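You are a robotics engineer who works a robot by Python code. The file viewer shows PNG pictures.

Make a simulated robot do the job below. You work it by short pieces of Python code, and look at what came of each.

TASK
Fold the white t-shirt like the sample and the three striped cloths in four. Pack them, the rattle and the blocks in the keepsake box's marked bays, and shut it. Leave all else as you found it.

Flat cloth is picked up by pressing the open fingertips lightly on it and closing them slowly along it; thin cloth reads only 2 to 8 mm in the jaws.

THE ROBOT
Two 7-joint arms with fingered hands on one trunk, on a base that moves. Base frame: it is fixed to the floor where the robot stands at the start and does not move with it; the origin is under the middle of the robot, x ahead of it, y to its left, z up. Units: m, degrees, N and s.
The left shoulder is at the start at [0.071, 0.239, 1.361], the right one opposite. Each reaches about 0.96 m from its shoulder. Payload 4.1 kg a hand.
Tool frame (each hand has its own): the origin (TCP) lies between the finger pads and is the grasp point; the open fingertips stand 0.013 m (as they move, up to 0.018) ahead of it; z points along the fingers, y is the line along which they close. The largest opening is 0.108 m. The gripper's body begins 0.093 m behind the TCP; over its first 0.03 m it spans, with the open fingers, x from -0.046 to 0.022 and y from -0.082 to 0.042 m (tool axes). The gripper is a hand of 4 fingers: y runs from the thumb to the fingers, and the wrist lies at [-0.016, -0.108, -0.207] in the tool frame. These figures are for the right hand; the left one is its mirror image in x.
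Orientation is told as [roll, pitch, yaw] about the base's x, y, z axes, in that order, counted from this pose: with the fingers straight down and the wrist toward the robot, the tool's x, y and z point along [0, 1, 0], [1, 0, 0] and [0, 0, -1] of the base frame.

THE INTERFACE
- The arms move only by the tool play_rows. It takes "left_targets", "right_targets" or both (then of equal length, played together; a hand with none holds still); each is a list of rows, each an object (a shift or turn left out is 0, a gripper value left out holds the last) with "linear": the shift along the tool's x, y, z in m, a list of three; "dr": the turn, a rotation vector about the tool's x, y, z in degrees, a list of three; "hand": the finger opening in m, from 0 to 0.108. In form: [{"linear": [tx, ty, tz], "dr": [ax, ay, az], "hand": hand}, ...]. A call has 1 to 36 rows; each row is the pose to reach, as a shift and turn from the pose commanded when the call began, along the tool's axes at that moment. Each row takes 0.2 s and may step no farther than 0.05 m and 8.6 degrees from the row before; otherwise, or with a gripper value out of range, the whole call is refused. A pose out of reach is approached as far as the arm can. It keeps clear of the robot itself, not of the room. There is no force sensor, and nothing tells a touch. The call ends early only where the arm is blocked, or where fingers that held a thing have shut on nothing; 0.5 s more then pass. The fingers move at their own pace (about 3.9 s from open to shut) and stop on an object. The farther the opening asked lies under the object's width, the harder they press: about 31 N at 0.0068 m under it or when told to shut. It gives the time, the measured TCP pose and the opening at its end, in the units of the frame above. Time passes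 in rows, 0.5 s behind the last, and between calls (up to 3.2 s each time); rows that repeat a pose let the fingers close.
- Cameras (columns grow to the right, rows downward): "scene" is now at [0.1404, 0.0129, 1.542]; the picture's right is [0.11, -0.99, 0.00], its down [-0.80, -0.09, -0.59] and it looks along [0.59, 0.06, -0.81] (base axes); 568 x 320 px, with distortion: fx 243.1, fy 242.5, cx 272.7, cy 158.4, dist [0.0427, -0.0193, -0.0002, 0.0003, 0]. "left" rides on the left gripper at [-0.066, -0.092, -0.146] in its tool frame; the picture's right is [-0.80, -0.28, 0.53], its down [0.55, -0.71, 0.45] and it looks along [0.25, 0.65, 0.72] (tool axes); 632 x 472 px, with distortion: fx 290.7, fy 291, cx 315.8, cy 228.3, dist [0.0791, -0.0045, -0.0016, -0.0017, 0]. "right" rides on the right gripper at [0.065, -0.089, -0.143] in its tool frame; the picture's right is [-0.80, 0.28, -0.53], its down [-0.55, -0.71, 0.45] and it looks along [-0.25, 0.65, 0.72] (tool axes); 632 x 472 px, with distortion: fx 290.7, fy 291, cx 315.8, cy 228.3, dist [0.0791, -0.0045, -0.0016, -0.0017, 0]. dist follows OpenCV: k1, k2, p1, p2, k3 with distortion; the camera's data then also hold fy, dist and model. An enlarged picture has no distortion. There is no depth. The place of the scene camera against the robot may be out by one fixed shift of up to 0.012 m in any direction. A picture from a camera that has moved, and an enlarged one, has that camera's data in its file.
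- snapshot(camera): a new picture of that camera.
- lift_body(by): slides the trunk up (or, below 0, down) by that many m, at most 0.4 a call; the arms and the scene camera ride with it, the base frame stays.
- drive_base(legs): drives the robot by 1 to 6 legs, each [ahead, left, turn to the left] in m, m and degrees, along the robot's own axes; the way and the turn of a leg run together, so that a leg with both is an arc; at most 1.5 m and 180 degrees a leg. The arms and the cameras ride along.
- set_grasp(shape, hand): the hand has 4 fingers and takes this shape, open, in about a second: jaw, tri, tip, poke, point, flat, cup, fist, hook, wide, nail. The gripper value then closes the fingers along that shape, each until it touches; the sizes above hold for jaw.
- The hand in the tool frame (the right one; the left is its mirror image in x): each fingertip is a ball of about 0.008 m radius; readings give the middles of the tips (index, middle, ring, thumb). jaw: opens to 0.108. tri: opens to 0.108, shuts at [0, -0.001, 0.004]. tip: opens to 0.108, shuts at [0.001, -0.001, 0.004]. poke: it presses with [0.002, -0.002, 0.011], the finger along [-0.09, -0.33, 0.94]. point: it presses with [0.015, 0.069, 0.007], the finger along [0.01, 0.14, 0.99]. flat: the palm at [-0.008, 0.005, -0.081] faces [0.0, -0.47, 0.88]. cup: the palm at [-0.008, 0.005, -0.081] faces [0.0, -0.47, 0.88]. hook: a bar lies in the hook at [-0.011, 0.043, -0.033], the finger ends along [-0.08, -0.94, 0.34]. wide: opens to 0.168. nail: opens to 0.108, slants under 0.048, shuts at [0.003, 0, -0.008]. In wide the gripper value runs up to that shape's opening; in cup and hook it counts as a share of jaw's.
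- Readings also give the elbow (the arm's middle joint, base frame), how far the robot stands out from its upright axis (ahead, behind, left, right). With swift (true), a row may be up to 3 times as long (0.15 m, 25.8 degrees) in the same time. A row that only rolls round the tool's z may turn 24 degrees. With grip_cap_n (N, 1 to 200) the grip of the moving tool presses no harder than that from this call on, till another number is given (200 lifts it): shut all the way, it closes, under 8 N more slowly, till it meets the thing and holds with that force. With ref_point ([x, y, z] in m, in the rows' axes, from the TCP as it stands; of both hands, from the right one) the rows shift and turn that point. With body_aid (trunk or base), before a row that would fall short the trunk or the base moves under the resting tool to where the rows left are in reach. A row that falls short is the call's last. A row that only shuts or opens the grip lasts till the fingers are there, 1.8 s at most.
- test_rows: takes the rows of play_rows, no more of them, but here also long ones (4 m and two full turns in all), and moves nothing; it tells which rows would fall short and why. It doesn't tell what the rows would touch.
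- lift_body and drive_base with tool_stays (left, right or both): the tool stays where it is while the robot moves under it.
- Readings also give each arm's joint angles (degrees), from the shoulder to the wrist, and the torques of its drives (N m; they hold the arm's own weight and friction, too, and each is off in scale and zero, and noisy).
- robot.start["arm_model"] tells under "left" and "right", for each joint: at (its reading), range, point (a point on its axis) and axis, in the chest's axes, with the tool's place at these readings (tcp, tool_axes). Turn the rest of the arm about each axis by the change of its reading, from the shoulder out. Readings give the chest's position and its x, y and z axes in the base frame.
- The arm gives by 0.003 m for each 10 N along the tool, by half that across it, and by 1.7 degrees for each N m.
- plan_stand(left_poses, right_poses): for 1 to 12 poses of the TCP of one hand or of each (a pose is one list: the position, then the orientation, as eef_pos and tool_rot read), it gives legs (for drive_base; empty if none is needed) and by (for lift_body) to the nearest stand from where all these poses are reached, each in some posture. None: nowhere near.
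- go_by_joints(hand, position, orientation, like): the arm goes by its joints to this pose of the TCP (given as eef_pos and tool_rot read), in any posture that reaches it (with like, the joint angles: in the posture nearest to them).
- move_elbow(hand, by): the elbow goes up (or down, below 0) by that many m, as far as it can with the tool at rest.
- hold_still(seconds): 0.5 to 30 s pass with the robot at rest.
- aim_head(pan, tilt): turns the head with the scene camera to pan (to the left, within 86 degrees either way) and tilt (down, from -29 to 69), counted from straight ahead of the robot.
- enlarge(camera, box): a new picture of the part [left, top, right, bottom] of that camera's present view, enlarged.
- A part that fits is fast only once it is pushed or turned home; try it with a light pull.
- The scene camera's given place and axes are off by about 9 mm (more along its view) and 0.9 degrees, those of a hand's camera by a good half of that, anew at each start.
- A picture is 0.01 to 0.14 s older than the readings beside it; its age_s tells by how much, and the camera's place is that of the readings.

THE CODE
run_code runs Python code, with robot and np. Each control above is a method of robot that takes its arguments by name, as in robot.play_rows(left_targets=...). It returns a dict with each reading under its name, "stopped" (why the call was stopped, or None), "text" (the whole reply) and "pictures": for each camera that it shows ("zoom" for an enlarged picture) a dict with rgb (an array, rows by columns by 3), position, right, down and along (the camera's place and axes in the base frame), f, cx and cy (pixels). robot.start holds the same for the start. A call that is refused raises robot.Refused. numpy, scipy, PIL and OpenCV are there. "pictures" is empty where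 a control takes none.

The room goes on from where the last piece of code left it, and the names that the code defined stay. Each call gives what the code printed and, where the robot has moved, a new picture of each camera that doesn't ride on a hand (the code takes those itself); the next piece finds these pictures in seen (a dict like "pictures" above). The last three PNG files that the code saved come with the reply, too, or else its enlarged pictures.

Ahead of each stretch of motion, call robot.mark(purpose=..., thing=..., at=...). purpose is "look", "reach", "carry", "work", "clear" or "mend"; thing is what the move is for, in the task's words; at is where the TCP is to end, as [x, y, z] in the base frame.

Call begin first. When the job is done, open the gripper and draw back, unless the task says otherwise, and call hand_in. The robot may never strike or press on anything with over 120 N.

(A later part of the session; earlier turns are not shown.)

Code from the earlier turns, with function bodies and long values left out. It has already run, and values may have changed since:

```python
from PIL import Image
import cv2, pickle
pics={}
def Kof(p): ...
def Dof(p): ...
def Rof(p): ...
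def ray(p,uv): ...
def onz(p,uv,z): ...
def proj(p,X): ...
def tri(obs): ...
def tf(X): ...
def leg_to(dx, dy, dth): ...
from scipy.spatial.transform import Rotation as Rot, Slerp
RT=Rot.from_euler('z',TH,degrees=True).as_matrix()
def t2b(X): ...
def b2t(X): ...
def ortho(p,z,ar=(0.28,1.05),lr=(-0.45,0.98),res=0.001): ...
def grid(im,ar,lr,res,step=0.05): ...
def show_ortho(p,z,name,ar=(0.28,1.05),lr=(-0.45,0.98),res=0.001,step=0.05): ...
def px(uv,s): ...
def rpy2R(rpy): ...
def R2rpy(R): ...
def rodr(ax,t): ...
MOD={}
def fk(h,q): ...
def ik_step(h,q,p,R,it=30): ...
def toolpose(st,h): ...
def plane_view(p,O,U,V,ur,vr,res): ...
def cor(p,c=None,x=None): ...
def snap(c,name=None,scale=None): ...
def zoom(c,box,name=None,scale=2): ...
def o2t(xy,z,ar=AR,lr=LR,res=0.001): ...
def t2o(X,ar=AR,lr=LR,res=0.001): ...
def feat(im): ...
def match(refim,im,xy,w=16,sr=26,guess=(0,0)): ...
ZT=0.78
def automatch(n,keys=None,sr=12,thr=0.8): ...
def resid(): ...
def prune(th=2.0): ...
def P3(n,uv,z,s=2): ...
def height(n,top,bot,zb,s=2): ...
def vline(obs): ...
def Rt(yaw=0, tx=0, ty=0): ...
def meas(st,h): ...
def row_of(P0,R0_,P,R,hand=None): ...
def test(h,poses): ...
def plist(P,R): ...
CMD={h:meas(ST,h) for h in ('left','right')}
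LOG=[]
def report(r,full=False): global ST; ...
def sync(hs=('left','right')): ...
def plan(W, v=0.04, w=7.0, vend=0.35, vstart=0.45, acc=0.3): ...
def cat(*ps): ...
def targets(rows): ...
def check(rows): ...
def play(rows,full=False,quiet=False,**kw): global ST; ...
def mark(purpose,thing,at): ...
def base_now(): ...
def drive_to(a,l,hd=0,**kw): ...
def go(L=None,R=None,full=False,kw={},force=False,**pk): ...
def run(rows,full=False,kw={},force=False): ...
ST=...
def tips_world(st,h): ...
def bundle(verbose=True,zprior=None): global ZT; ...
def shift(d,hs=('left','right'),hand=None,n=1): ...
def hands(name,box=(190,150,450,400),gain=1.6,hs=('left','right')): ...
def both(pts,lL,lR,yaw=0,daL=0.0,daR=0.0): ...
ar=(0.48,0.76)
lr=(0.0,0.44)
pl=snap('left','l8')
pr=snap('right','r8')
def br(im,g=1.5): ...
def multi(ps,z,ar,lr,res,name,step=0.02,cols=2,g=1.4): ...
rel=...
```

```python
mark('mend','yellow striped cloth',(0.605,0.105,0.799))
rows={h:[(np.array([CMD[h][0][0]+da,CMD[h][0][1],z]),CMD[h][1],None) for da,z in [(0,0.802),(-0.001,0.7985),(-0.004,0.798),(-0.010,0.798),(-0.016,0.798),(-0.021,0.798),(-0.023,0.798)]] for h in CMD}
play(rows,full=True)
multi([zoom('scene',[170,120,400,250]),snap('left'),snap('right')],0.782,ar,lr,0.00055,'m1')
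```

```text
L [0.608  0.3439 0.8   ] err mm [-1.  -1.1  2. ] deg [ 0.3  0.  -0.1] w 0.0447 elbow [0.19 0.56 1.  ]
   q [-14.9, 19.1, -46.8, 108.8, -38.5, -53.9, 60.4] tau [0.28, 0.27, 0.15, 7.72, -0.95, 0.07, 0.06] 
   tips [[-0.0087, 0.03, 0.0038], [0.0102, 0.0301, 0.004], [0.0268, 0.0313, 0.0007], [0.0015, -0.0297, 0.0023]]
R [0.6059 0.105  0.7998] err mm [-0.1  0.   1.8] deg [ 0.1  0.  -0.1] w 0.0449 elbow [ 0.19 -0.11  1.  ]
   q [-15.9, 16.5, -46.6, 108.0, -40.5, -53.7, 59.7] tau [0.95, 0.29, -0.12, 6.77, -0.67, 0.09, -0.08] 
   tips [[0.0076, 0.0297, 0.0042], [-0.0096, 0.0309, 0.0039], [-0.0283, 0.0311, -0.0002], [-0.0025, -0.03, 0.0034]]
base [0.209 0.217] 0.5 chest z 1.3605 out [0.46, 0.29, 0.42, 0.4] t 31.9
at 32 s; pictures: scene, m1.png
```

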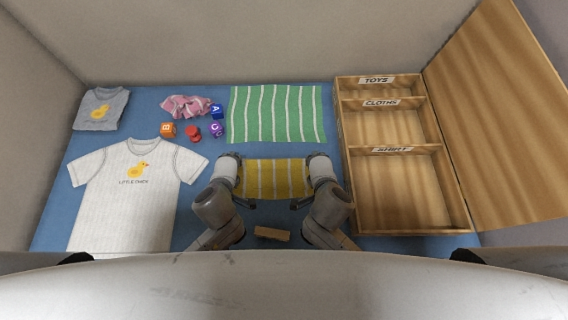

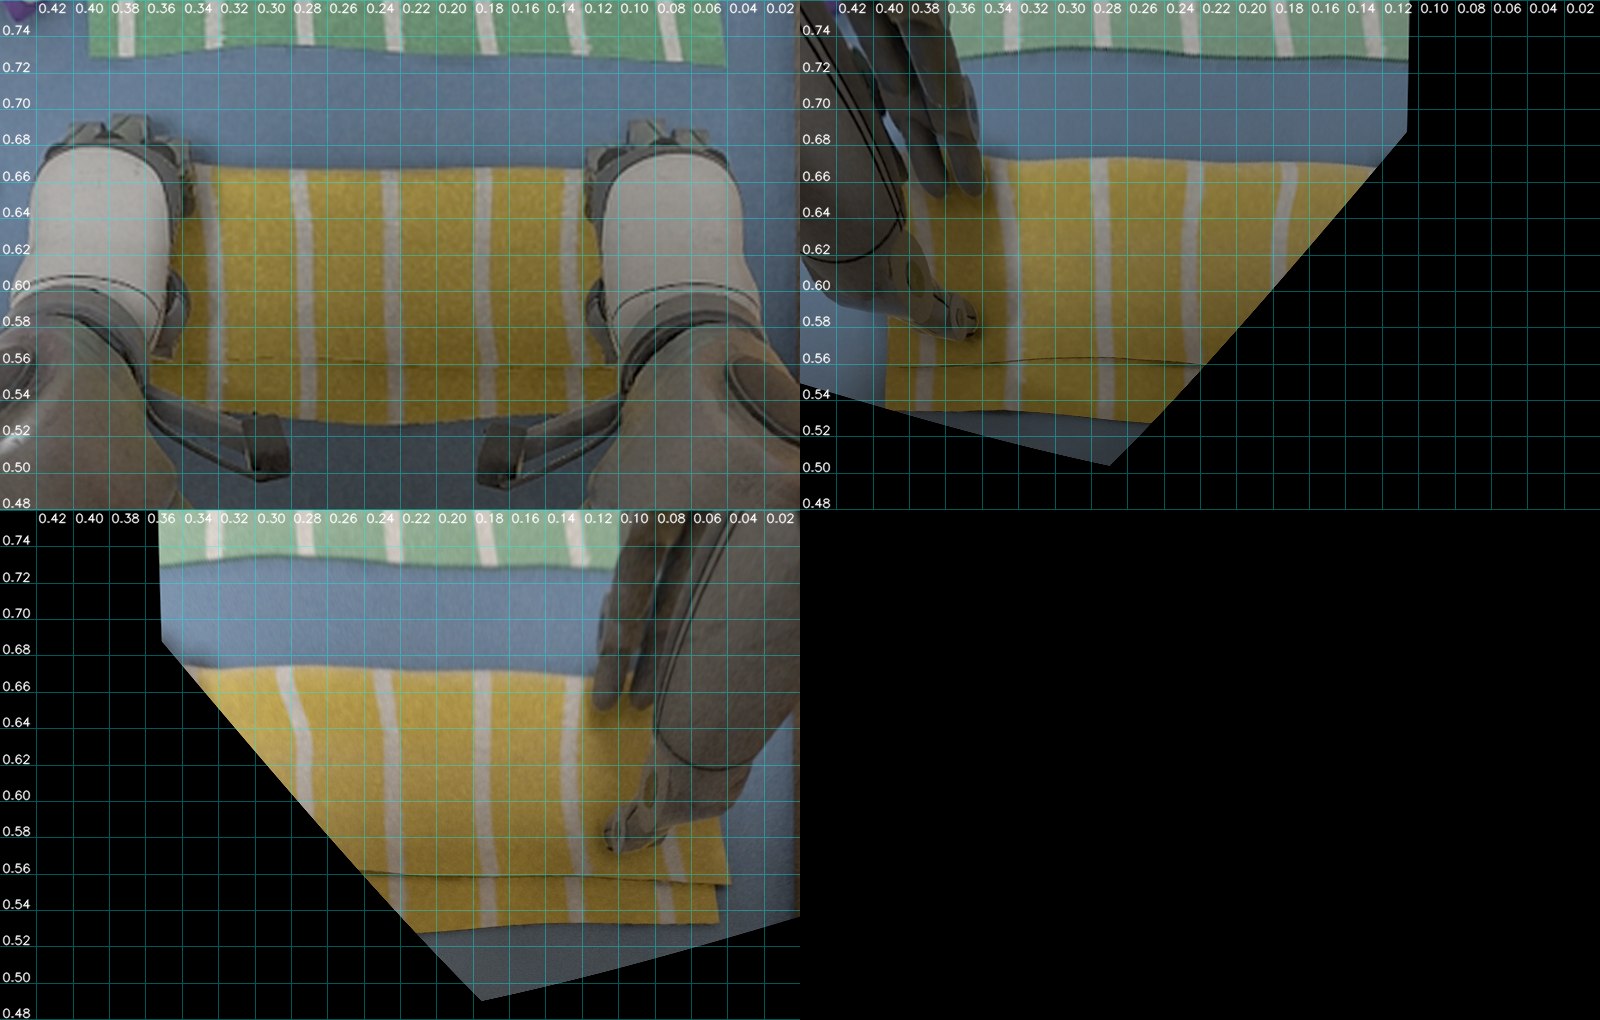

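```python
bundle(zprior=(0.779,0.0005))
Bp,Tp=height('z_box2',(904,544),(822,589),ZT); print(Bp,Tp); zr=Tp[2]
for nm,n,uv in [('far L outer','z_box1',(263,104)),('far L in','z_box1',(277,113)),('far R in','z_box1',(775,147)),('div1 L far','z_box1',(284,225)),('div1 L near','z_box1',(285,233)),('div1 R near','z_box1',(811,272)),('div2 L far','z_box1',(300,481)),('div2 L near','z_box1',(300,491)),('div2 R near','z_box1',(899,546)),('near L in','z_box2',(246,451)),('near R in','z_box2',(878,527))]:
    print(nm,P3(n,uv,zr))
print('floor',height('z_box2',(737,76),(686,138),ZT+0.008))
for nm,obs in dict(lidFar=[('s2',px((1410,145),3)),('s0',px((384,138),3)),('s1',px((982,171),2)),('l0',(242,135)),('s3',px((1057,182),2))],lidNear=[('s0',px((724,390),3)),('s1',px((1083,520),2))],knob=[('s0',px((548,249),3)),('s1',px((1029,310),2)),('l0',(407,86))]).items():
    X,e=tri([(cor(pics[n]),uv) for n,uv in obs]); print(nm,b2t(X))
print('wall',vline([('s2',(1470,60),3),('l0',(170,65),1),('s1',(1080,65),2),('s0',(365,50),3),('s3',(1100,135),2)]),vline([('s2',(330,170),3),('l1',(100,237),2),('s1',(330,105),2),('s3',(150,130),2)]))
print('door frame',b2t(onz(cor(pics['r0']),(168,335),0)),b2t(onz(cor(pics['r1']),px((560,925),2),0)),b2t(onz(cor(pics['r1']),px((545,840),2),0)))
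```

```text
ZT 0.7789297382388909 +- 0.00047578676681021853 rms 0.42253755904412543
scene [ 6.8 -7.4 -3.8] [ 0.16 -1.18  1.14]
left [0.6 2.4 2.7] [-0.29 -0.23  0.09]
right [  6.2   5.9 -16.5] [-0.25  0.41 -0.05]
[ 0.4189 -0.2981  0.7789] [ 0.419  -0.298   0.8493]
far L outer [0.9567 0.0018 0.8493]
far L in [ 0.9496 -0.0062  0.8493]
far R in [ 0.9516 -0.2877  0.8493]
div1 L far [ 0.8566 -0.0067  0.8493]
div1 L near [ 0.8504 -0.0071  0.8493]
div1 R near [ 0.8528 -0.2864  0.8493]
div2 L far [ 0.6784 -0.0079  0.8493]
div2 L near [ 0.6722 -0.0076  0.8493]
div2 R near [ 0.6736 -0.2883  0.8493]
near L in [ 0.424  -0.0087  0.8493]
near R in [ 0.4254 -0.2889  0.8493]
floor (array([ 0.6703, -0.2876,  0.7869]), array([ 0.671 , -0.2868,  0.8512]))
lidFar [ 0.9502 -0.3202  1.1504]
lidNear [ 0.4147 -0.3214  1.1548]
knob [ 0.6863 -0.3421  1.1336]
wall [ 0.9942 -0.356 ] [0.9807 0.9512]
door frame [ 0.3161 -0.3761  0.    ] [ 0.3036 -0.3705 -0.    ] [ 0.3974 -0.2955  0.    ]
at 32 s; pictures: none, as the robot has not moved
```

```python
ZF=0.787; ZR=0.850
ENV={'table':((0.357,0.985),(-0.35,0.945),(0.70,0.779)),'backwall':((0.997,1.3),(-1,2),(0,3)),'leftwall':((-1,2),(0.958,1.3),(0,3)),'rightwall':((-1,2),(-0.8,-0.357),(0,3)),
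 'boxL':((0.418,0.957),(-0.008,0.001),(0.78,ZR)),'boxR':((0.418,0.957),(-0.298,-0.288),(0.78,ZR)),'boxN':((0.417,0.425),(-0.298,0),(0.78,ZR)),'boxF':((0.950,0.958),(-0.298,0),(0.78,ZR)),
 'div1':((0.851,0.857),(-0.298,0),(0.78,ZR)),'div2':((0.672,0.679),(-0.298,0),(0.78,ZR)),
 'lid1':((0.415,0.957),(-0.33,-0.298),(0.85,0.95)),'lid2':((0.415,0.957),(-0.33,-0.304),(0.95,1.05)),'lid3':((0.415,0.957),(-0.33,-0.310),(1.05,1.155)),
 'sign':((0.405,0.447),(0.175,0.285),(0.78,0.806)),'sample':((0.775,0.98),(0.77,0.945),(0.78,0.805)),
 'A':((0.83,0.876),(0.406,0.452),(0.78,0.818)),'B':((0.755,0.798),(0.57,0.613),(0.78,0.818)),'C':((0.725,0.778),(0.40,0.453),(0.78,0.818)),'rattle':((0.73,0.773),(0.478,0.521),(0.78,0.833))}
def spheres(h,P,R,w):
    hw=w/2+0.008; S=[(0.009,hw,0.004,.008),(-0.01,hw,0.004,.008),(-0.028,hw,0,.008),(0,-hw,0.003,.008)]
    for x in (0.012,-0.012,-0.034): S+=[(x*0.9,hw*0.8+0.016,-0.018,.011),(x,hw*0.5+0.03,-0.04,.012),(x,0.03,-0.072,.015)]
    S+=[(0,-hw*0.8-0.012,-0.015,.012),(-0.003,-hw*0.55-0.024,-0.04,.017),(-0.003,-0.033,-0.07,.024),(-0.013,-0.008,-0.10,.036),(-0.014,-0.048,-0.125,.038),(-0.016,-0.075,-0.163,.046),(-0.016,-0.108,-0.207,.065),(0.065,-0.089,-0.143,.024)]
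    S=np.array(S,float)
    if h=='left': S[:,0]*=-1
    return P+S[:,:3]@R.T,S[:,3]
def chest_of(base=None,dz=0):
    if base is None:
        return b2t(ST['chest position'])+[0,0,dz],RT.T@np.array(ST['chest axes']).T
    Rz=Rot.from_euler('z',base[2],degrees=True).as_matrix()
    return np.array([base[0],base[1],base[3] if len(base)>3 else ST['chest position'][2]])+Rz@[0.002,0.003,0],Rz
def clear(rows,base=None,q0=None,w0=None,lim=0.012,show=True):
    cp,cR=chest_of(base); best={}; allS={}; info={}
    for h,rs in rows.items():
        q=np.array(q0[h] if q0 else ST[h+'_joint angles'],float); w=ST[h+'_grip_width'] if w0 is None else w0; allS[h]=[]; worst=(0,0,0); els=[]
        for i,(P,R,g) in enumerate(rs):
            if g is not None: w=w+np.clip(g-w,-0.0055,0.0055)
            q,ep,er,J=ik_step(h,q,cR.T@(P-cp),cR.T@R); J=cp+J@cR.T
            if ep*1000+er>worst[0]*1000+worst[1]: worst=(ep,er,i)
            X,rad=spheres(h,P,R,w); nh=len(rad); els.append(J[3])
            ex=[J[5]+(J[3]-J[5])*t for t in (0.2,0.4,0.6,0.8,1)]+[J[3]+(J[1]-J[3])*t for t in (0.25,0.5)]
            X=np.vstack([X,ex]); rad=np.r_[rad,0.05,0.045,0.05,0.06,0.08,0.06,0.06]; allS[h].append((X,rad))
            for nm,b in ENV.items():
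                b=np.array(b); d=np.linalg.norm(np.maximum(np.maximum(b[:,0]-X,X-b[:,1]),0),axis=1)-rad
                if nm=='table': d[:4]=1
                j=d.argmin()
                if d[j]<best.get((h,nm),(9,))[0]: best[(h,nm)]=(round(float(d[j]),3),i,int(j))
        info[h]=q
        if show: print(h,'ik worst',np.round(worst,3),'q end',np.round(q),'elbow end',np.round(els[-1],2),'l range',np.round([np.min(els,0)[1],np.max(els,0)[1]],2))
    if len(rows)==2:
        for i,((X,r1),(Y,r2)) in enumerate(zip(allS['left'],allS['right'])):
            d=np.linalg.norm(X[:,None]-Y[None],axis=2)-r1[:,None]-r2[None]; j=np.unravel_index(d.argmin(),d.shape)
            if d[j]<best.get(('L','R'),(9,))[0]: best[('L','R')]=(round(float(d[j]),3),i,(int(j[0]),int(j[1])))
    if show: print('close:',{k:v for k,v in best.items() if v[0]<lim})
    return info
def planfrom(start,W,**pk):
    old=dict(CMD); CMD.update(start)
    try: return plan(W,**pk)
    finally: CMD.update(old)
def ends(rows): return {h:(rs[-1][0],rs[-1][1]) for h,rs in rows.items()}
def X2(pts,sp=0.085,tx=0):
    # both hands on one line along a, facing each other; lean>0: fingers lean to the right
    return {'left':[((a-sp/2,l,z),Rt(-90,tx,lean),g) for a,l,z,lean,g in pts],'right':[((a+sp/2,l,z),Rt(90,-tx,-lean),g) for a,l,z,lean,g in pts]}
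ap=plan({'left':[((0.60,0.36,0.83),Rt(-20,0,5),0.036),((0.572,0.375,0.845),Rt(-75),None),((0.570,0.361,0.815),Rt(-90),None)],
         'right':[((0.615,0.12,0.83),Rt(15,0,5),0.036),((0.655,0.27,0.85),Rt(75),None),((0.655,0.361,0.815),Rt(90),None)]})
print(check(ap)); qa=clear(ap)
car=planfrom(ends(ap),X2([(0.62,0.30,0.98,0,0),(0.68,0.17,1.17,10,0),(0.76,-0.06,1.20,25,0),(0.762,-0.075,1.12,25,0),(0.762,-0.235,0.96,35,0),(0.762,-0.15,0.90,15,0),(0.762,-0.085,0.805,0,0)]))
print(check(cat(ap,car))); clear(car,q0=qa,w0=0)
print('base at l=0.14'); qb=clear(ap,base=(0.21,0.14,0),show=False); clear(car,base=(0.21,0.14,0),q0=qb,w0=0)
```

```text
(17, ['every row is in reach'])
left ik worst [ 0.     0.002 13.   ] q end [ 37.  58. -90. 121.  47. -28. -13.] elbow end [0.47 0.74 1.19] l range [0.57 0.76]
right ik worst [ 0.     0.003 14.   ] q end [ 41.  15. -77.  91.  48. -48. -10.] elbow end [ 0.55 -0.06  1.08] l range [-0.19 -0.06]
close: {}
(50, ["left hand would fall short: row 31, 32, 35, 36 (row 31: the arm would meet the robot's body; short by 0.031 m and 1.0 degrees; another posture of the arm reaches the last pose; with body_aid the robot looks for a place from which the rows are in reach)"])
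left ik worst [0.017 1.999 7.   ] q end [ 68. -14. -99.  44.  97. -27. -28.] elbow end [0.58 0.27 1.19] l range [0.24 0.75]
right ik worst [ 0.     0.003 30.   ] q end [ 38.  46. -51.  70. 100. -61. -79.] elbow end [ 0.52 -0.25  1.16] l range [-0.33 -0.07]
close: {('right', 'rightwall'): (-0.05, 24, 25), ('right', 'div1'): (0.0, 32, 11), ('right', 'lid3'): (-0.037, 30, 25)}
base at l=0.14
left ik worst [0.049 5.179 8.   ] q end [  81.   -4. -129.   68.   79.    0.   17.] elbow end [0.64 0.24 1.26] l range [0.24 0.7 ]
right ik worst [ 0.     0.003 30.   ] q end [ 33.  38. -43.  77.  85. -65. -69.] elbow end [ 0.51 -0.29  1.11] l range [-0.37 -0.06]
close: {('right', 'rightwall'): (-0.08, 23, 25), ('right', 'div1'): (0.0, 32, 11), ('right', 'lid2'): (-0.014, 32, 25), ('right', 'lid3'): (-0.08, 30, 25)}
at 32 s; pictures: scene
```

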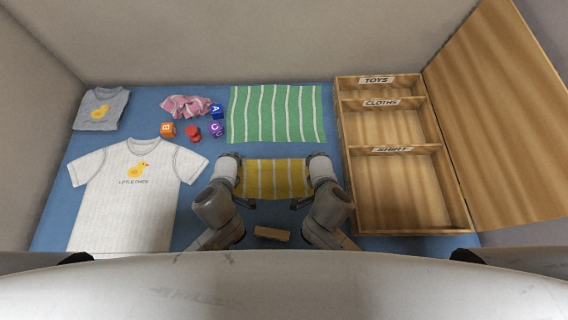

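```python
def swivel(h,q):
    _,_,P,_=fk(h,q); S,E,W=P[1],P[3],P[5]; u=(W-S)/np.linalg.norm(W-S); e=E-S; e-=u*(e@u); d=np.array([0,0,-1.]); d-=u*(d@u); d/=np.linalg.norm(d)
    o=np.cross(d,u); o*= (1 if (o[1]>0)==(h=='left') else -1)
    return np.degrees(np.arctan2(e@o,e@d))
def null(h,q):
    pp,RR,P,AX=fk(h,q); J=np.vstack([np.cross(AX,pp-P).T,AX.T]); n=np.linalg.svd(J)[2][-1]; return n*np.sign(n[1])
for r_ in [robot.start]+LOG[1:]:
    for h in ('left','right'):
        q=np.array(r_[h+'_joint angles']); n=null(h,q); m=MOD[h]['rng']; mid=m.mean(1); half=(m[:,1]-m[:,0])/2
        print(h[0],q,'sw',round(swivel(h,q)),'n',np.round(n,2),'mid',round(n@((q-mid)/half**2)*100,2),round(n@((q-mid)/half),2))
```

```text
l [  2.1  69.1  21.9 134.8  67.2 -92.   34.8] sw 56 n [-0.41  0.56 -0.05 -0.01  0.18  0.66  0.24] mid -0.2 -0.2
r [  -8.6   -5.1  -63.1  127.6  -41.4 -101.6   40.1] sw -12 n [ 0.49  0.36 -0.24  0.07  0.3  -0.41  0.55] mid -0.06 0.03
l [-12.5  23.1 -45.8 122.4 -20.2 -71.9  49.4] sw 20 n [ 0.32  0.48 -0.44  0.03  0.05 -0.13  0.67] mid -0.11 0.03
r [-16.2  18.2 -43.1 122.4 -22.5 -71.   44.3] sw 11 n [ 0.3   0.51 -0.41  0.02  0.05 -0.16  0.68] mid -0.17 -0.03
l [-13.5  23.1 -46.4 115.4 -22.4 -64.8  52.7] sw 20 n [ 0.32  0.46 -0.46  0.02  0.03 -0.15  0.67] mid -0.09 0.06
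r [-16.9  18.3 -43.6 115.1 -24.6 -63.9  47.9] sw 11 n [ 0.3   0.48 -0.43  0.02  0.02 -0.18  0.68] mid -0.14 -0.0
l [-13.6  23.1 -46.4 114.9 -22.9 -64.   53. ] sw 20 n [ 0.32  0.46 -0.46  0.02  0.02 -0.15  0.67] mid -0.09 0.06
r [-17.   18.2 -43.6 114.8 -25.1 -63.2  48.1] sw 11 n [ 0.3   0.48 -0.43  0.02  0.02 -0.18  0.68] mid -0.14 0.0
l [-13.5  23.2 -46.3 115.4 -22.4 -64.5  52.8] sw 20 n [ 0.32  0.46 -0.46  0.02  0.02 -0.15  0.67] mid -0.09 0.06
r [-16.8  18.2 -43.6 115.  -24.7 -63.8  47.9] sw 11 n [ 0.3   0.48 -0.43  0.02  0.02 -0.18  0.68] mid -0.14 -0.0
l [-16.7  24.1 -50.  141.  -24.4 -86.5  45.3] sw 15 n [ 0.35  0.5  -0.39  0.03  0.06 -0.16  0.67] mid -0.11 0.02
r [-20.   18.4 -48.3 140.2 -27.1 -85.5  39.9] sw 6 n [ 0.34  0.52 -0.36  0.03  0.06 -0.2   0.67] mid -0.16 -0.04
l [ 14.1  15.2 -33.2  98.2  19.3 -98.9  38.5] sw 24 n [ 0.18  0.45 -0.47  0.11  0.48  0.17  0.52] mid -0.24 -0.13
r [ 13.5  13.  -31.9  97.7  17.4 -99.7  37.4] sw 20 n [ 0.17  0.45 -0.47  0.11  0.49  0.15  0.53] mid -0.24 -0.14
l [ 15.7  15.1 -32.6  97.2  20.  -99.4  38.2] sw 24 n [ 0.17  0.45 -0.48  0.11  0.49  0.17  0.52] mid -0.24 -0.13
r [  15.2   12.9  -31.2   96.7   18.  -100.2   37.1] sw 20 n [ 0.16  0.45 -0.47  0.11  0.5   0.15  0.52] mid -0.24 -0.14
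l [-12.   18.5 -46.  109.  -35.6 -55.7  58.3] sw 14 n [ 0.32  0.45 -0.45  0.02  0.01 -0.28  0.64] mid -0.07 0.1
r [-12.7  16.5 -46.2 108.3 -37.5 -55.9  58.2] sw 9 n [ 0.33  0.45 -0.45  0.02  0.02 -0.3   0.63] mid -0.08 0.09
l [-14.9  19.1 -46.8 108.8 -38.5 -53.9  60.4] sw 12 n [ 0.33  0.44 -0.45  0.02 -0.   -0.31  0.63] mid -0.06 0.11
r [-15.9  16.5 -46.6 108.  -40.5 -53.7  59.7] sw 6 n [ 0.33  0.44 -0.44  0.02  0.01 -0.33  0.62] mid -0.08 0.09
at 32 s; pictures: none, as the robot has not moved
```

```python
ik0=ik_step
SW={'left':22,'right':22}
def ik_step(h,q,p,R,it=30):
    q,ep,er,P=ik0(h,q,p,R); m=MOD[h]['rng']
    for _ in range(6):
        s0=swivel(h,q)
        if abs(s0-SW[h])<1.5: break
        n=null(h,q); g=(swivel(h,q+n*0.5)-s0)/0.5
        if abs(g)<1e-3: break
        q2=q+n*np.clip((SW[h]-s0)/g,-8,8)
        if (q2<m[:,0]+3).any() or (q2>m[:,1]-3).any(): break
        q2,e2,r2,P2=ik0(h,q2,p,R)
        if e2>ep+0.001: break
        q,ep,er,P=q2,e2,r2,P2
    return q,ep,er,P
for sw in (15,35):
  SW={'left':sw,'right':sw}
  for base in [(0.21,0.217,0),(0.21,0.15,0),(0.2,0.2,-25)]:
    print('--',sw,base); qb=clear(ap,base=base,show=False); clear(car,base=base,q0=qb,w0=0)
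```

```text
-- 15 (0.21, 0.217, 0)
left ik worst [ 0.031  1.989 25.   ] q end [ 46. -21. -51.  41.  49. -50. -39.] elbow end [0.52 0.26 1.12] l range [0.25 0.53]
right ik worst [0.    0.022 2.   ] q end [ 26.  18.   2.  69.  54. -95. -87.] elbow end [ 0.49 -0.13  1.05] l range [-0.26  0.01]
close: {('right', 'div1'): (0.0, 32, 11), ('right', 'lid3'): (-0.031, 22, 25)}
-- 15 (0.21, 0.15, 0)
left ik worst [0.016 3.57  7.   ] q end [ 36. -12. -48.  61.  42. -59. -38.] elbow end [0.5  0.26 1.07] l range [0.23 0.5 ]
right ik worst [ 0.    0.02 30.  ] q end [ 25.  15.  -4.  74.  53. -92. -80.] elbow end [ 0.48 -0.17  1.04] l range [-0.3  -0.01]
close: {('right', 'rightwall'): (-0.023, 22, 25), ('right', 'div1'): (0.0, 32, 11), ('right', 'lid2'): (-0.02, 25, 25), ('right', 'lid3'): (-0.07, 22, 25)}
-- 15 (0.2, 0.2, -25)
left ik worst [ 0.081 17.939  7.   ] q end [ 25.   3. -34.  79.  34. -63. -28.] elbow end [0.53 0.3  1.02] l range [0.26 0.51]
right ik worst [ 0.019  0.606 32.   ] q end [  63.   -0.  -49.   16.   91.  -73. -103.] elbow end [ 0.52 -0.11  1.19] l range [-0.19  0.03]
close: {('right', 'div1'): (0.0, 32, 11)}
-- 35 (0.21, 0.217, 0)
left ik worst [ 0.022  1.388 25.   ] q end [ 50. -17. -64.  43.  59. -45. -33.] elbow end [0.54 0.28 1.13] l range [0.25 0.63]
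right ik worst [ 0.     0.018 30.   ] q end [ 26.  28. -13.  70.  68. -86. -82.] elbow end [ 0.48 -0.18  1.07] l range [-0.26 -0.04]
close: {('right', 'div1'): (0.0, 32, 11), ('right', 'lid3'): (-0.031, 22, 25)}
-- 35 (0.21, 0.15, 0)
left ik worst [0.018 3.746 7.   ] q end [ 42.  -6. -62.  63.  52. -52. -30.] elbow end [0.53 0.29 1.08] l range [0.26 0.57]
right ik worst [ 0.     0.021 30.   ] q end [ 26.  25. -18.  75.  67. -82. -74.] elbow end [ 0.48 -0.22  1.06] l range [-0.3  -0.05]
close: {('right', 'rightwall'): (-0.023, 22, 25), ('right', 'div1'): (0.0, 32, 11), ('right', 'lid2'): (-0.024, 27, 25), ('right', 'lid3'): (-0.07, 22, 25)}
-- 35 (0.2, 0.2, -25)
left ik worst [ 0.081 17.939  7.   ] q end [ 31.  12. -49.  80.  41. -55. -16.] elbow end [0.58 0.33 1.05] l range [0.29 0.54]
right ik worst [ 0.019  0.606 32.   ] q end [  63.   -0.  -49.   16.   91.  -73. -103.] elbow end [ 0.52 -0.11  1.19] l range [-0.2   0.01]
close: {('right', 'div1'): (0.0, 32, 11)}
at 32 s; pictures: none, as the robot has not moved
```

```python
SW={'left':25,'right':25}
def X3(pts,sp=0.085):
    return {'left':[((a-sp/2,l,z),Rt(-90+dy,tx,tyL),g) for a,l,z,tx,tyL,tyR,dy,g in pts],'right':[((a+sp/2,l,z),Rt(90-dy,-tx,tyR),g) for a,l,z,tx,tyL,tyR,dy,g in pts]}
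for tx,ty in ((0,0),(0,25),(15,25),(25,25)):
    car=planfrom(ends(ap),X3([(0.618,0.32,0.93,tx/2,ty/2,ty/2,0,0),(0.63,0.30,1.125,tx,ty,ty,0,0),(0.63,0.24,1.03,tx*.7,ty*.7,ty*.7,0,0),(0.63,0.135,0.93,0,0,0,0,0),(0.63,0.21,0.87,0,0,0,0,0),(0.63,0.27,0.81,0,0,0,0,0)]))
    print(tx,ty,check(cat(ap,car))); clear(car,q0=qa,w0=0)
```

```text
0 0 (38, ['every row is in reach'])
left ik worst [0.024 5.581 8.   ] q end [  3.  20. -39. 115.  44. -77. -45.] elbow end [0.32 0.57 1.  ] l range [0.5  0.73]
right ik worst [0.   0.02 3.  ] q end [ 20.  11. -46.  96.  44. -71. -39.] elbow end [ 0.43 -0.06  1.01] l range [-0.13 -0.02]
close: {}
0 25 (38, ['every row is in reach'])
left ik worst [0.016 3.192 8.   ] q end [  3.  20. -39. 115.  44. -77. -45.] elbow end [0.32 0.57 1.  ] l range [0.51 0.73]
right ik worst [0.    0.015 4.   ] q end [ 20.  11. -46.  96.  44. -71. -39.] elbow end [ 0.43 -0.06  1.01] l range [-0.13 -0.03]
close: {('L', 'R'): (0.009, 6, (12, 6))}
15 25 (38, ['every row is in reach'])
left ik worst [ 0.066 11.799  8.   ] q end [  3.  20. -39. 115.  44. -77. -45.] elbow end [0.32 0.57 1.  ] l range [0.48 0.73]
right ik worst [0.    0.021 9.   ] q end [ 20.  11. -46.  96.  44. -71. -39.] elbow end [ 0.43 -0.06  1.01] l range [-0.13 -0.03]
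close: {('L', 'R'): (0.01, 8, (11, 6))}
25 25 (39, ['every row is in reach'])
left ik worst [ 0.103 16.812  8.   ] q end [  3.  20. -39. 115.  44. -77. -45.] elbow end [0.32 0.57 1.  ] l range [0.43 0.73]
right ik worst [0.    0.016 9.   ] q end [ 20.  11. -46.  96.  44. -71. -39.] elbow end [ 0.43 -0.06  1.01] l range [-0.13 -0.03]
close: {('L', 'R'): (0.006, 8, (11, 6))}
at 32 s; pictures: scene
```

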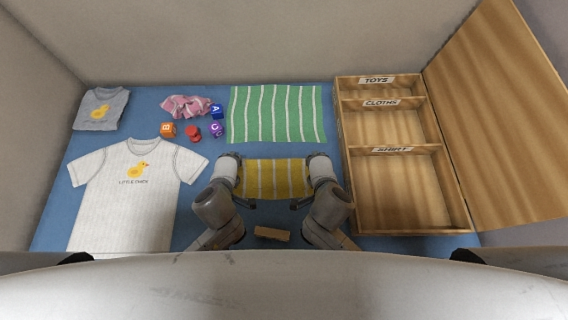

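```python
mark('reach','yellow striped cloth',(0.652,0.364,0.792))
ap=plan({'left':[((0.60,0.36,0.83),Rt(-20,0,5),0.036),((0.574,0.375,0.845),Rt(-75),None),((0.572,0.364,0.815),Rt(-90),None),((0.572,0.364,0.7915),Rt(-90),None)],
         'right':[((0.615,0.12,0.83),Rt(15,0,5),0.036),((0.655,0.27,0.85),Rt(75),None),((0.654,0.362,0.818),Rt(90),None),((0.654,0.364,0.7915),Rt(90),None)]},vend=0.15)
clear(ap); run(ap,full=True)
print([round(swivel(h,ST[h+'_joint angles'])) for h in CMD])
hands('h4',box=(150,130,490,410))
```

```text
left ik worst [ 0.     0.004 17.   ] q end [ -6.  19. -23. 115.  48. -84. -61.] elbow end [0.26 0.57 0.99] l range [0.57 0.61]
right ik worst [ 0.     0.019 12.   ] q end [ 25.   4. -57.  86.  41. -62. -30.] elbow end [ 0.46 -0.01  1.02] l range [-0.17 -0.01]
close: {('L', 'R'): (0.008, 13, (12, 6))}
L [0.5718 0.3633 0.7941] err mm [-0.2 -0.7  2.6] deg [-0.2  0.2 -0.3] w 0.0347 elbow [0.46 0.74 1.18]
   q [34.7, 56.1, -89.9, 117.8, 46.2, -27.2, -13.8] tau [11.82, 8.26, 4.32, 4.4, -0.64, 0.34, -0.09] 
   tips [[-0.0079, 0.0253, 0.0043], [0.0101, 0.0254, 0.0029], [0.0262, 0.0265, -0.0008], [0.0012, -0.0271, 0.0016]]
R [0.6534 0.3647 0.7943] err mm [-0.6  0.7  2.8] deg [-0.2  0.1 -0.2] w 0.0363 elbow [ 0.54 -0.05  1.08]
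   q [39.9, 13.8, -77.5, 89.0, 47.9, -45.8, -11.2] tau [15.61, -1.32, 5.49, 4.95, -0.71, 0.39, -0.06] 
   tips [[0.0079, 0.0251, 0.006], [-0.0103, 0.0255, 0.0037], [-0.0278, 0.0264, 0.0], [-0.0019, -0.0265, 0.0035]]
base [0.209 0.217] 0.5 chest z 1.3608 out [0.51, 0.29, 0.6, 0.33] t 35.9
[97, 56]
at 36 s; pictures: scene, h4.png
```

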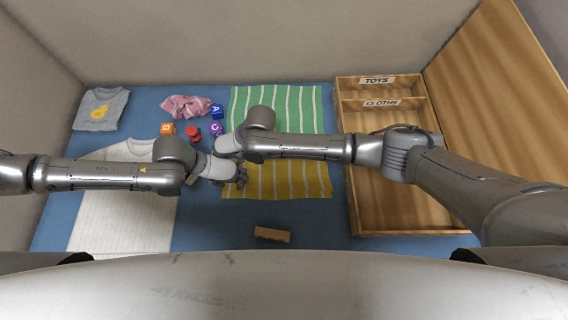

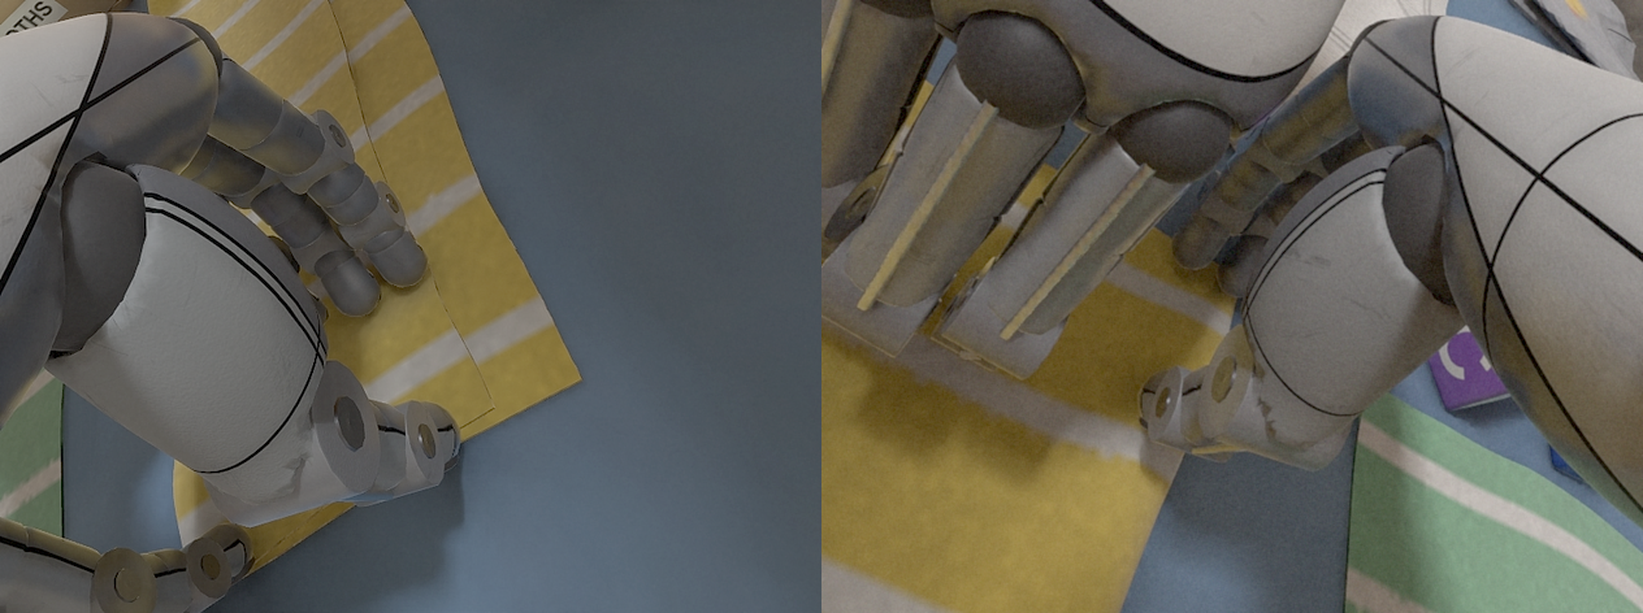

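```python
ik_step=ik0
def tipsT(h): return b2t(tips_world(ST,h))
def multi(ps,z,ar,lr,res,name,step=0.02,cols=2,g=1.4,pts=None,tips=False):
    ims=[]
    P=list(pts or [])
    if tips: P+=list(tipsT('left'))+list(tipsT('right'))
    for p in ps:
        im=grid(br(ortho(cor(p),z,ar,lr,res),g),ar,lr,res,step)
        for X in P:
            xy=t2o(X,ar,lr,res); cv2.drawMarker(im,(int(xy[0]),int(xy[1])),(255,0,0),cv2.MARKER_CROSS,10,2)
        ims.append(im)
    while len(ims)%cols: ims.append(ims[0]*0)
    Image.fromarray(np.vstack([np.hstack(ims[i:i+cols]) for i in range(0,len(ims),cols)])).save(name+'.png')
multi([pics['h4l'],pics['h4r'],zoom('scene',[190,130,290,210])],0.782,(0.51,0.71),(0.28,0.44),0.0003,'m1',cols=3,tips=True)
```

```text
at 36 s; pictures: m1.png
```

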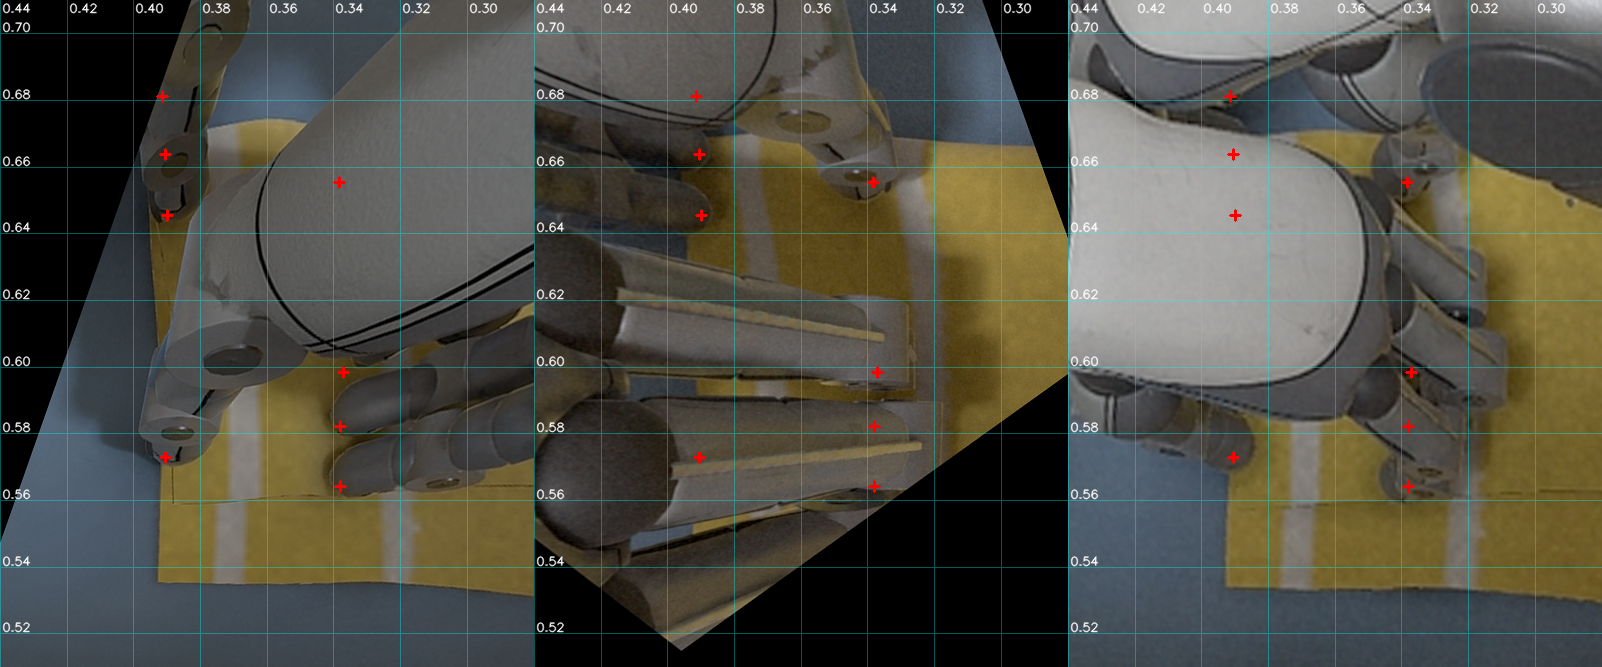

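```python
mark('work','yellow striped cloth',CMD['right'][0])
_=play(shift((0,0,0),hand=0,n=1),full=True)
hands('h5',box=(230,170,420,380))
multi([snap('left'),snap('right'),zoom('scene',[190,130,290,210])],0.782,(0.51,0.71),(0.28,0.44),0.0003,'m1',cols=3,tips=True)
```

```text
L [0.5731 0.363  0.7956] err mm [ 1.1 -1.   4.1] deg [-0.2  0.3 -0.2] w 0.0 elbow [0.47 0.74 1.18]
   q [34.9, 56.1, -89.9, 117.9, 46.3, -27.2, -13.8] tau [9.53, 8.82, 1.88, 4.34, -0.1, -0.18, 0.12] 
   tips [[-0.0098, 0.0003, 0.0032], [0.0105, 0.0027, 0.0051], [0.0267, 0.0009, 0.0015], [-0.0005, -0.0094, 0.0035]]
R [0.6522 0.3656 0.7954] err mm [-1.8  1.6  3.9] deg [-0.3  0.2 -0.2] w 0.0 elbow [ 0.54 -0.05  1.08]
   q [39.9, 13.8, -77.5, 89.1, 47.9, -45.9, -11.0] tau [16.11, 0.4, 5.37, 3.37, -1.04, 0.28, -0.18] 
   tips [[0.0102, 0.0067, 0.0051], [-0.0087, 0.0062, 0.0047], [-0.0271, -0.0002, 0.0001], [0.0023, -0.0056, 0.003]]
base [0.209 0.217] 0.5 chest z 1.3608 out [0.51, 0.29, 0.6, 0.33] t 38.2
at 39 s; pictures: scene, h5.png, m1.png
```

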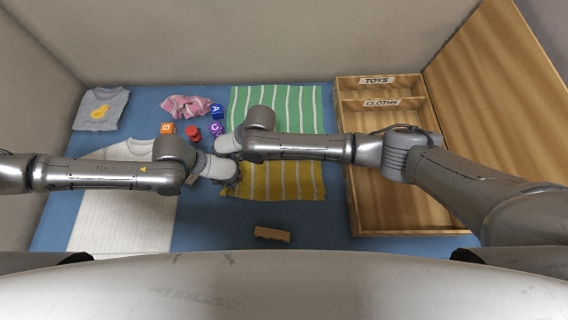

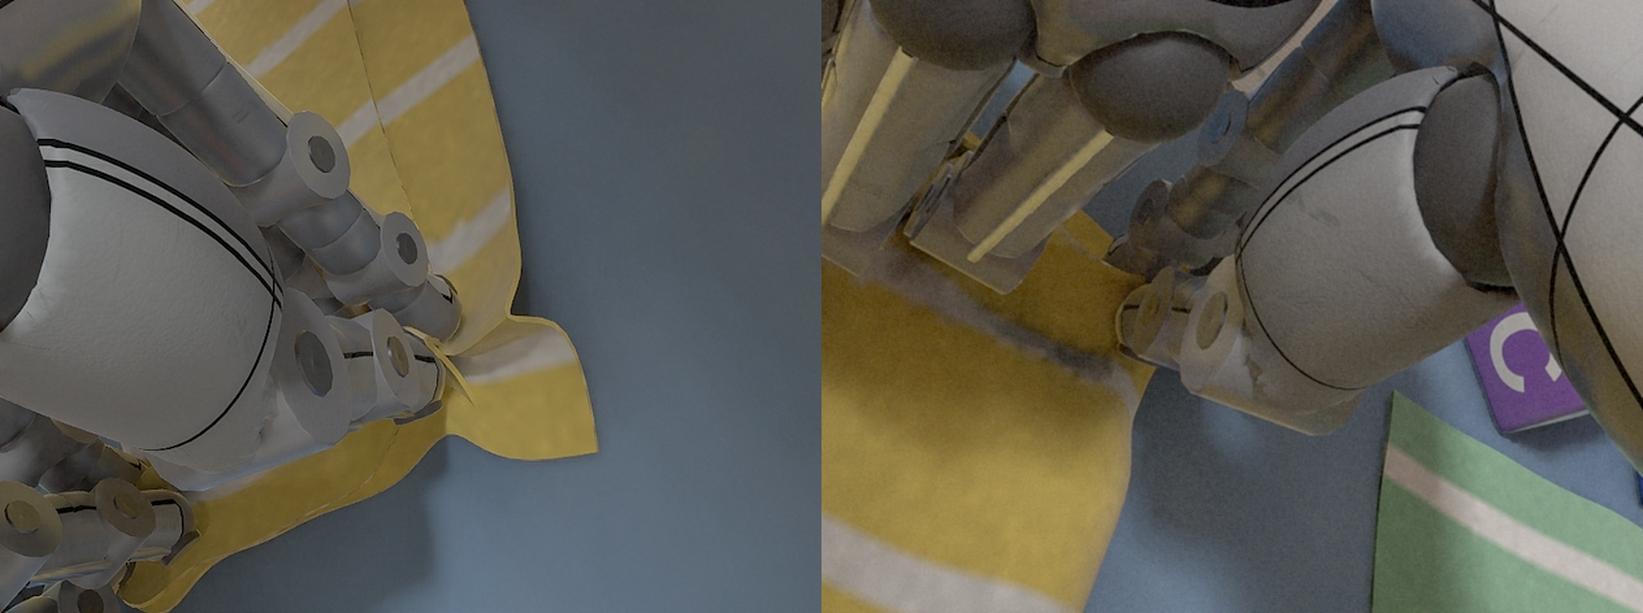

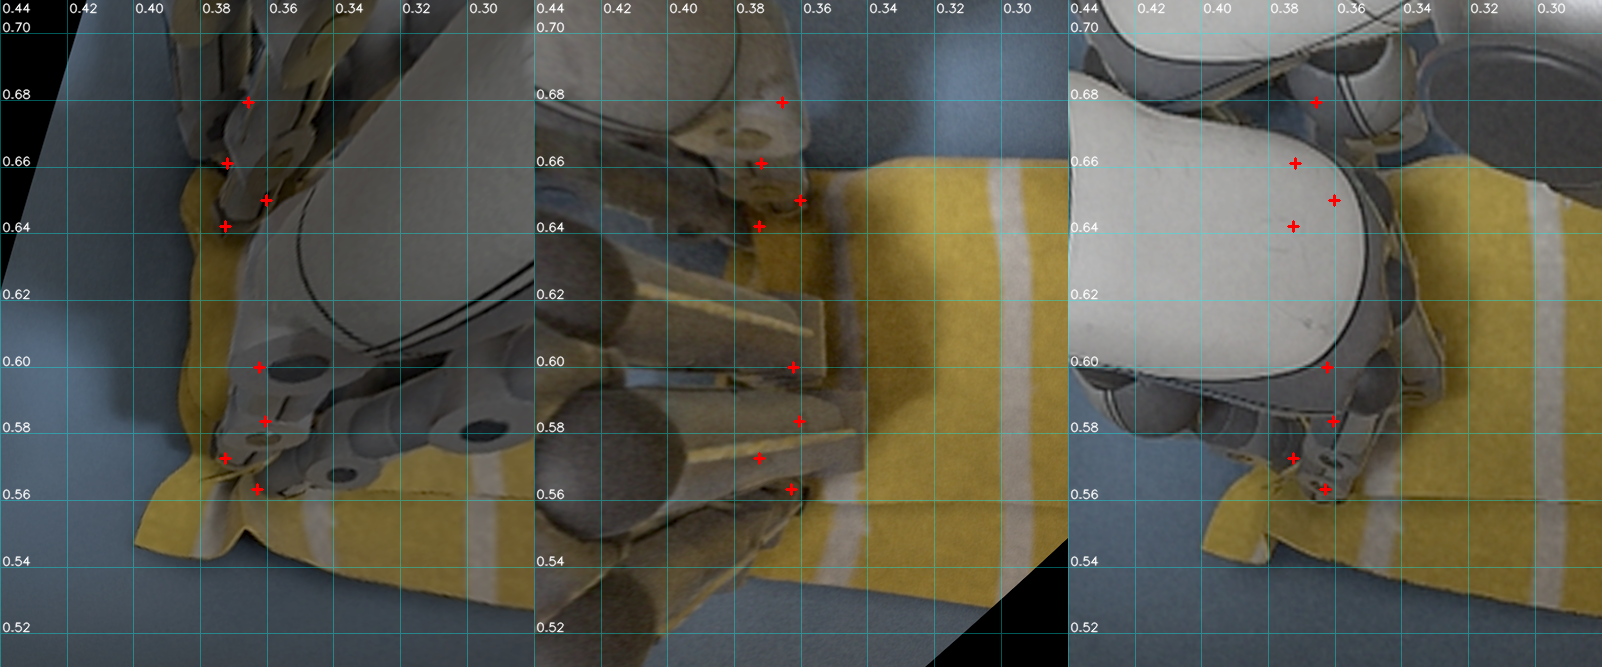

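```python
mark('work','yellow striped cloth',(0.68,0.30,1.125))
up=plan(X3([(0.615,0.35,0.85,0,0,0,0,None),(0.625,0.315,0.99,0,8,5,0,None),(0.64,0.30,1.125,0,18,12,0,None)],sp=0.083),v=0.03)
clear(up); run(up,full=True)
snap('left','l9',1.3);snap('right','r9',1.3);_=zoom('scene',[150,80,400,250],'z9')
```

```text
left ik worst [ 0.047  5.109 13.   ] q end [ 61.  76. -75. 142.  85. -25. -12.] elbow end [0.49 0.78 1.37] l range [0.74 0.78]
right ik worst [ 0.    0.01 13.  ] q end [ 55.  35. -55. 126.  70. -60.   1.] elbow end [ 0.61 -0.17  1.21] l range [-0.17 -0.06]
close: {('L', 'R'): (0.011, 8, (16, 6))}
L [0.5987 0.3005 1.1268] err mm [0.2 0.5 1.8] deg [ 0.1 -0.2 -0. ] w 0.0 elbow [0.52 0.75 1.47]
   q [92.8, 74.4, -121.9, 143.9, 37.2, 0.2, 28.9] tau [14.27, 2.57, 4.69, 3.72, -0.57, 1.25, 0.36] 
   tips [[-0.0102, 0.0017, 0.004], [0.0115, 0.0016, 0.0046], [0.0276, -0.0002, 0.0015], [-0.0005, -0.0094, 0.0035]]
R [0.6804 0.3007 1.1249] err mm [-1.1  0.7 -0.1] deg [-0.   0.  -0.1] w 0.0 elbow [ 0.61 -0.17  1.21]
   q [54.9, 35.3, -54.7, 126.7, 69.8, -59.8, 2.2] tau [20.96, 6.37, 10.32, 1.54, -2.05, 1.04, -0.13] 
   tips [[0.0115, 0.0067, 0.0048], [-0.007, 0.0064, 0.0049], [-0.0271, -0.0002, 0.0001], [0.0022, -0.0046, 0.0024]]
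base [0.209 0.217] 0.5 chest z 1.3604 out [0.53, 0.29, 0.61, 0.46] t 42.3
at 43 s; pictures: scene, l9.png, r9.png, z9.png
```

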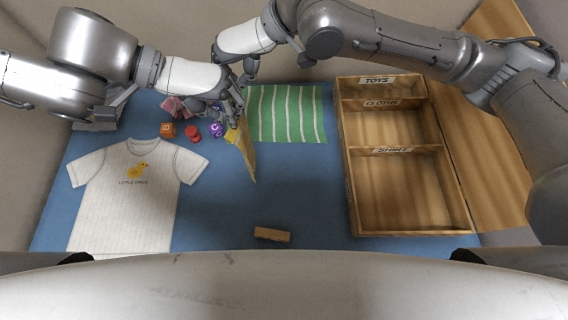

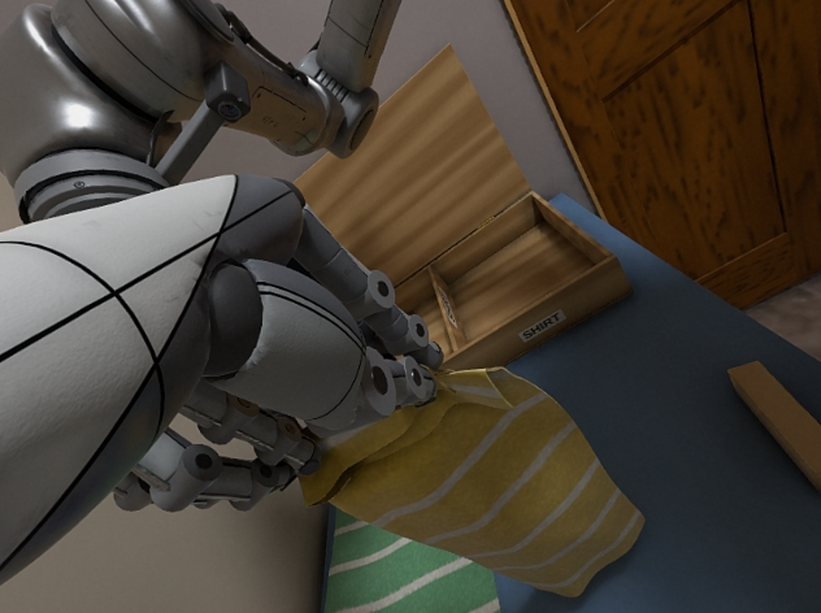

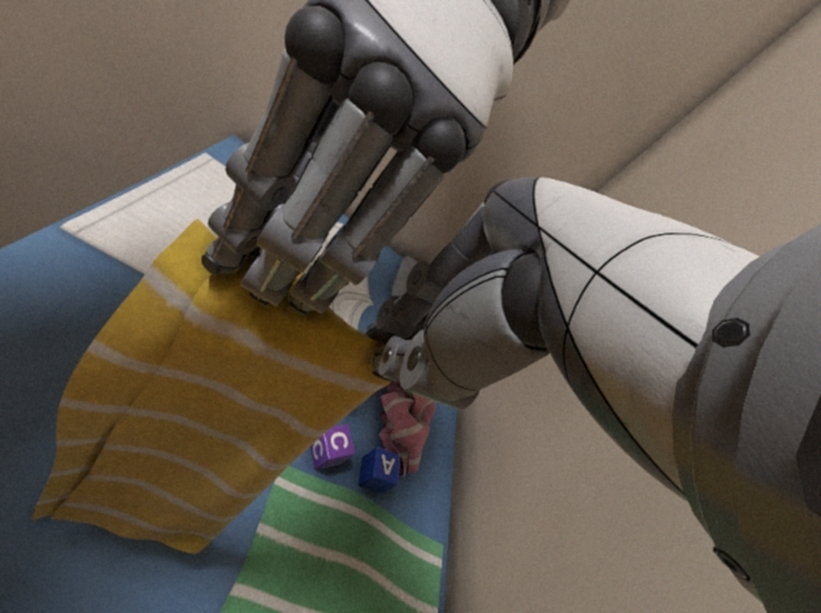

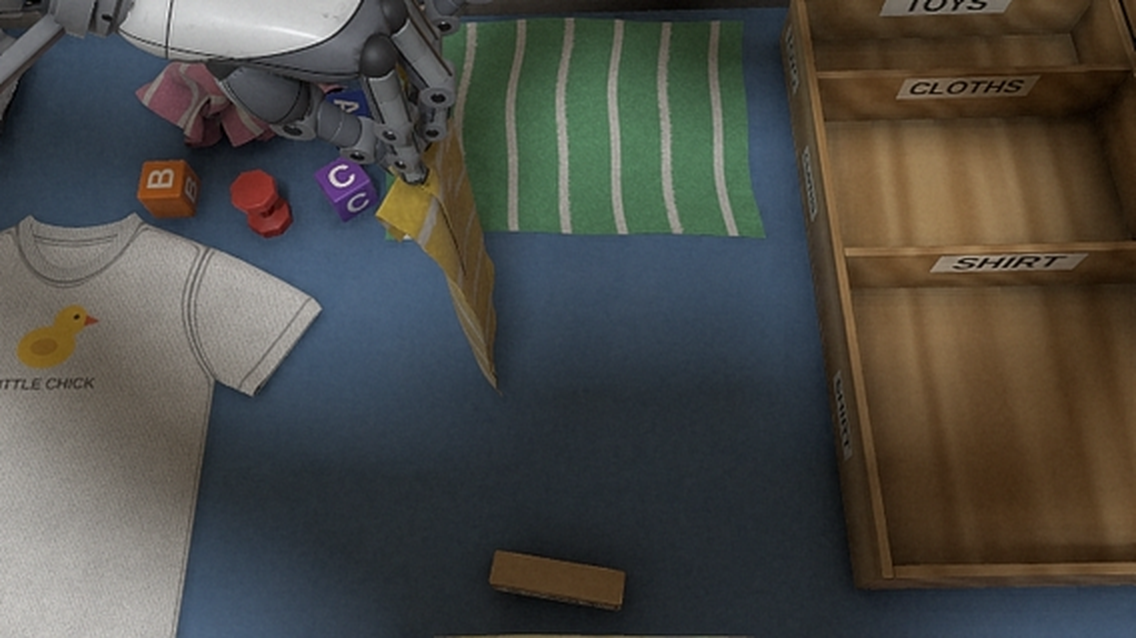

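```python
def T3(*obs):
    X,e=tri([(cor(pics[n]),px(uv,s)) for n,uv,s in obs]); return np.round(b2t(X),4),[np.round(x,1).tolist() for x in e]
print(T3(('l9',(644,520),1.3),('r9',(33,519),1.3),('z9',(497,390),2)))
print(T3(('l9',(579,597),1.3),('r9',(199,552),1.3)))
dn=plan(X3([(0.63,0.275,1.075,0,15,10,0,None),(0.625,0.205,1.005,0,10,5,0,None),(0.625,0.145,0.94,0,0,0,0,None)],sp=0.083),v=0.025)
clear(dn); print(check(dn))
```

```text
(array([0.5665, 0.2705, 0.8236]), [[1.4, 1.0], [9.9, -8.9], [5.6, 0.5]])
(array([0.6766, 0.286 , 0.7691]), [[-10.3, 6.6], [-13.6, -0.6]])
left ik worst [0.01  1.027 0.   ] q end [  71.   34. -108.  124.   29.  -35.   41.] elbow end [0.65 0.57 1.27] l range [0.57 0.74]
right ik worst [0.    0.012 0.   ] q end [ 39.  49. -64. 124.  65. -55. -16.] elbow end [ 0.52 -0.26  1.17] l range [-0.26 -0.17]
close: {('right', 'lid3'): (-0.032, 11, 25), ('L', 'R'): (0.011, 4, (16, 6))}
(12, ['every row is in reach'])
at 44 s; pictures: scene
```

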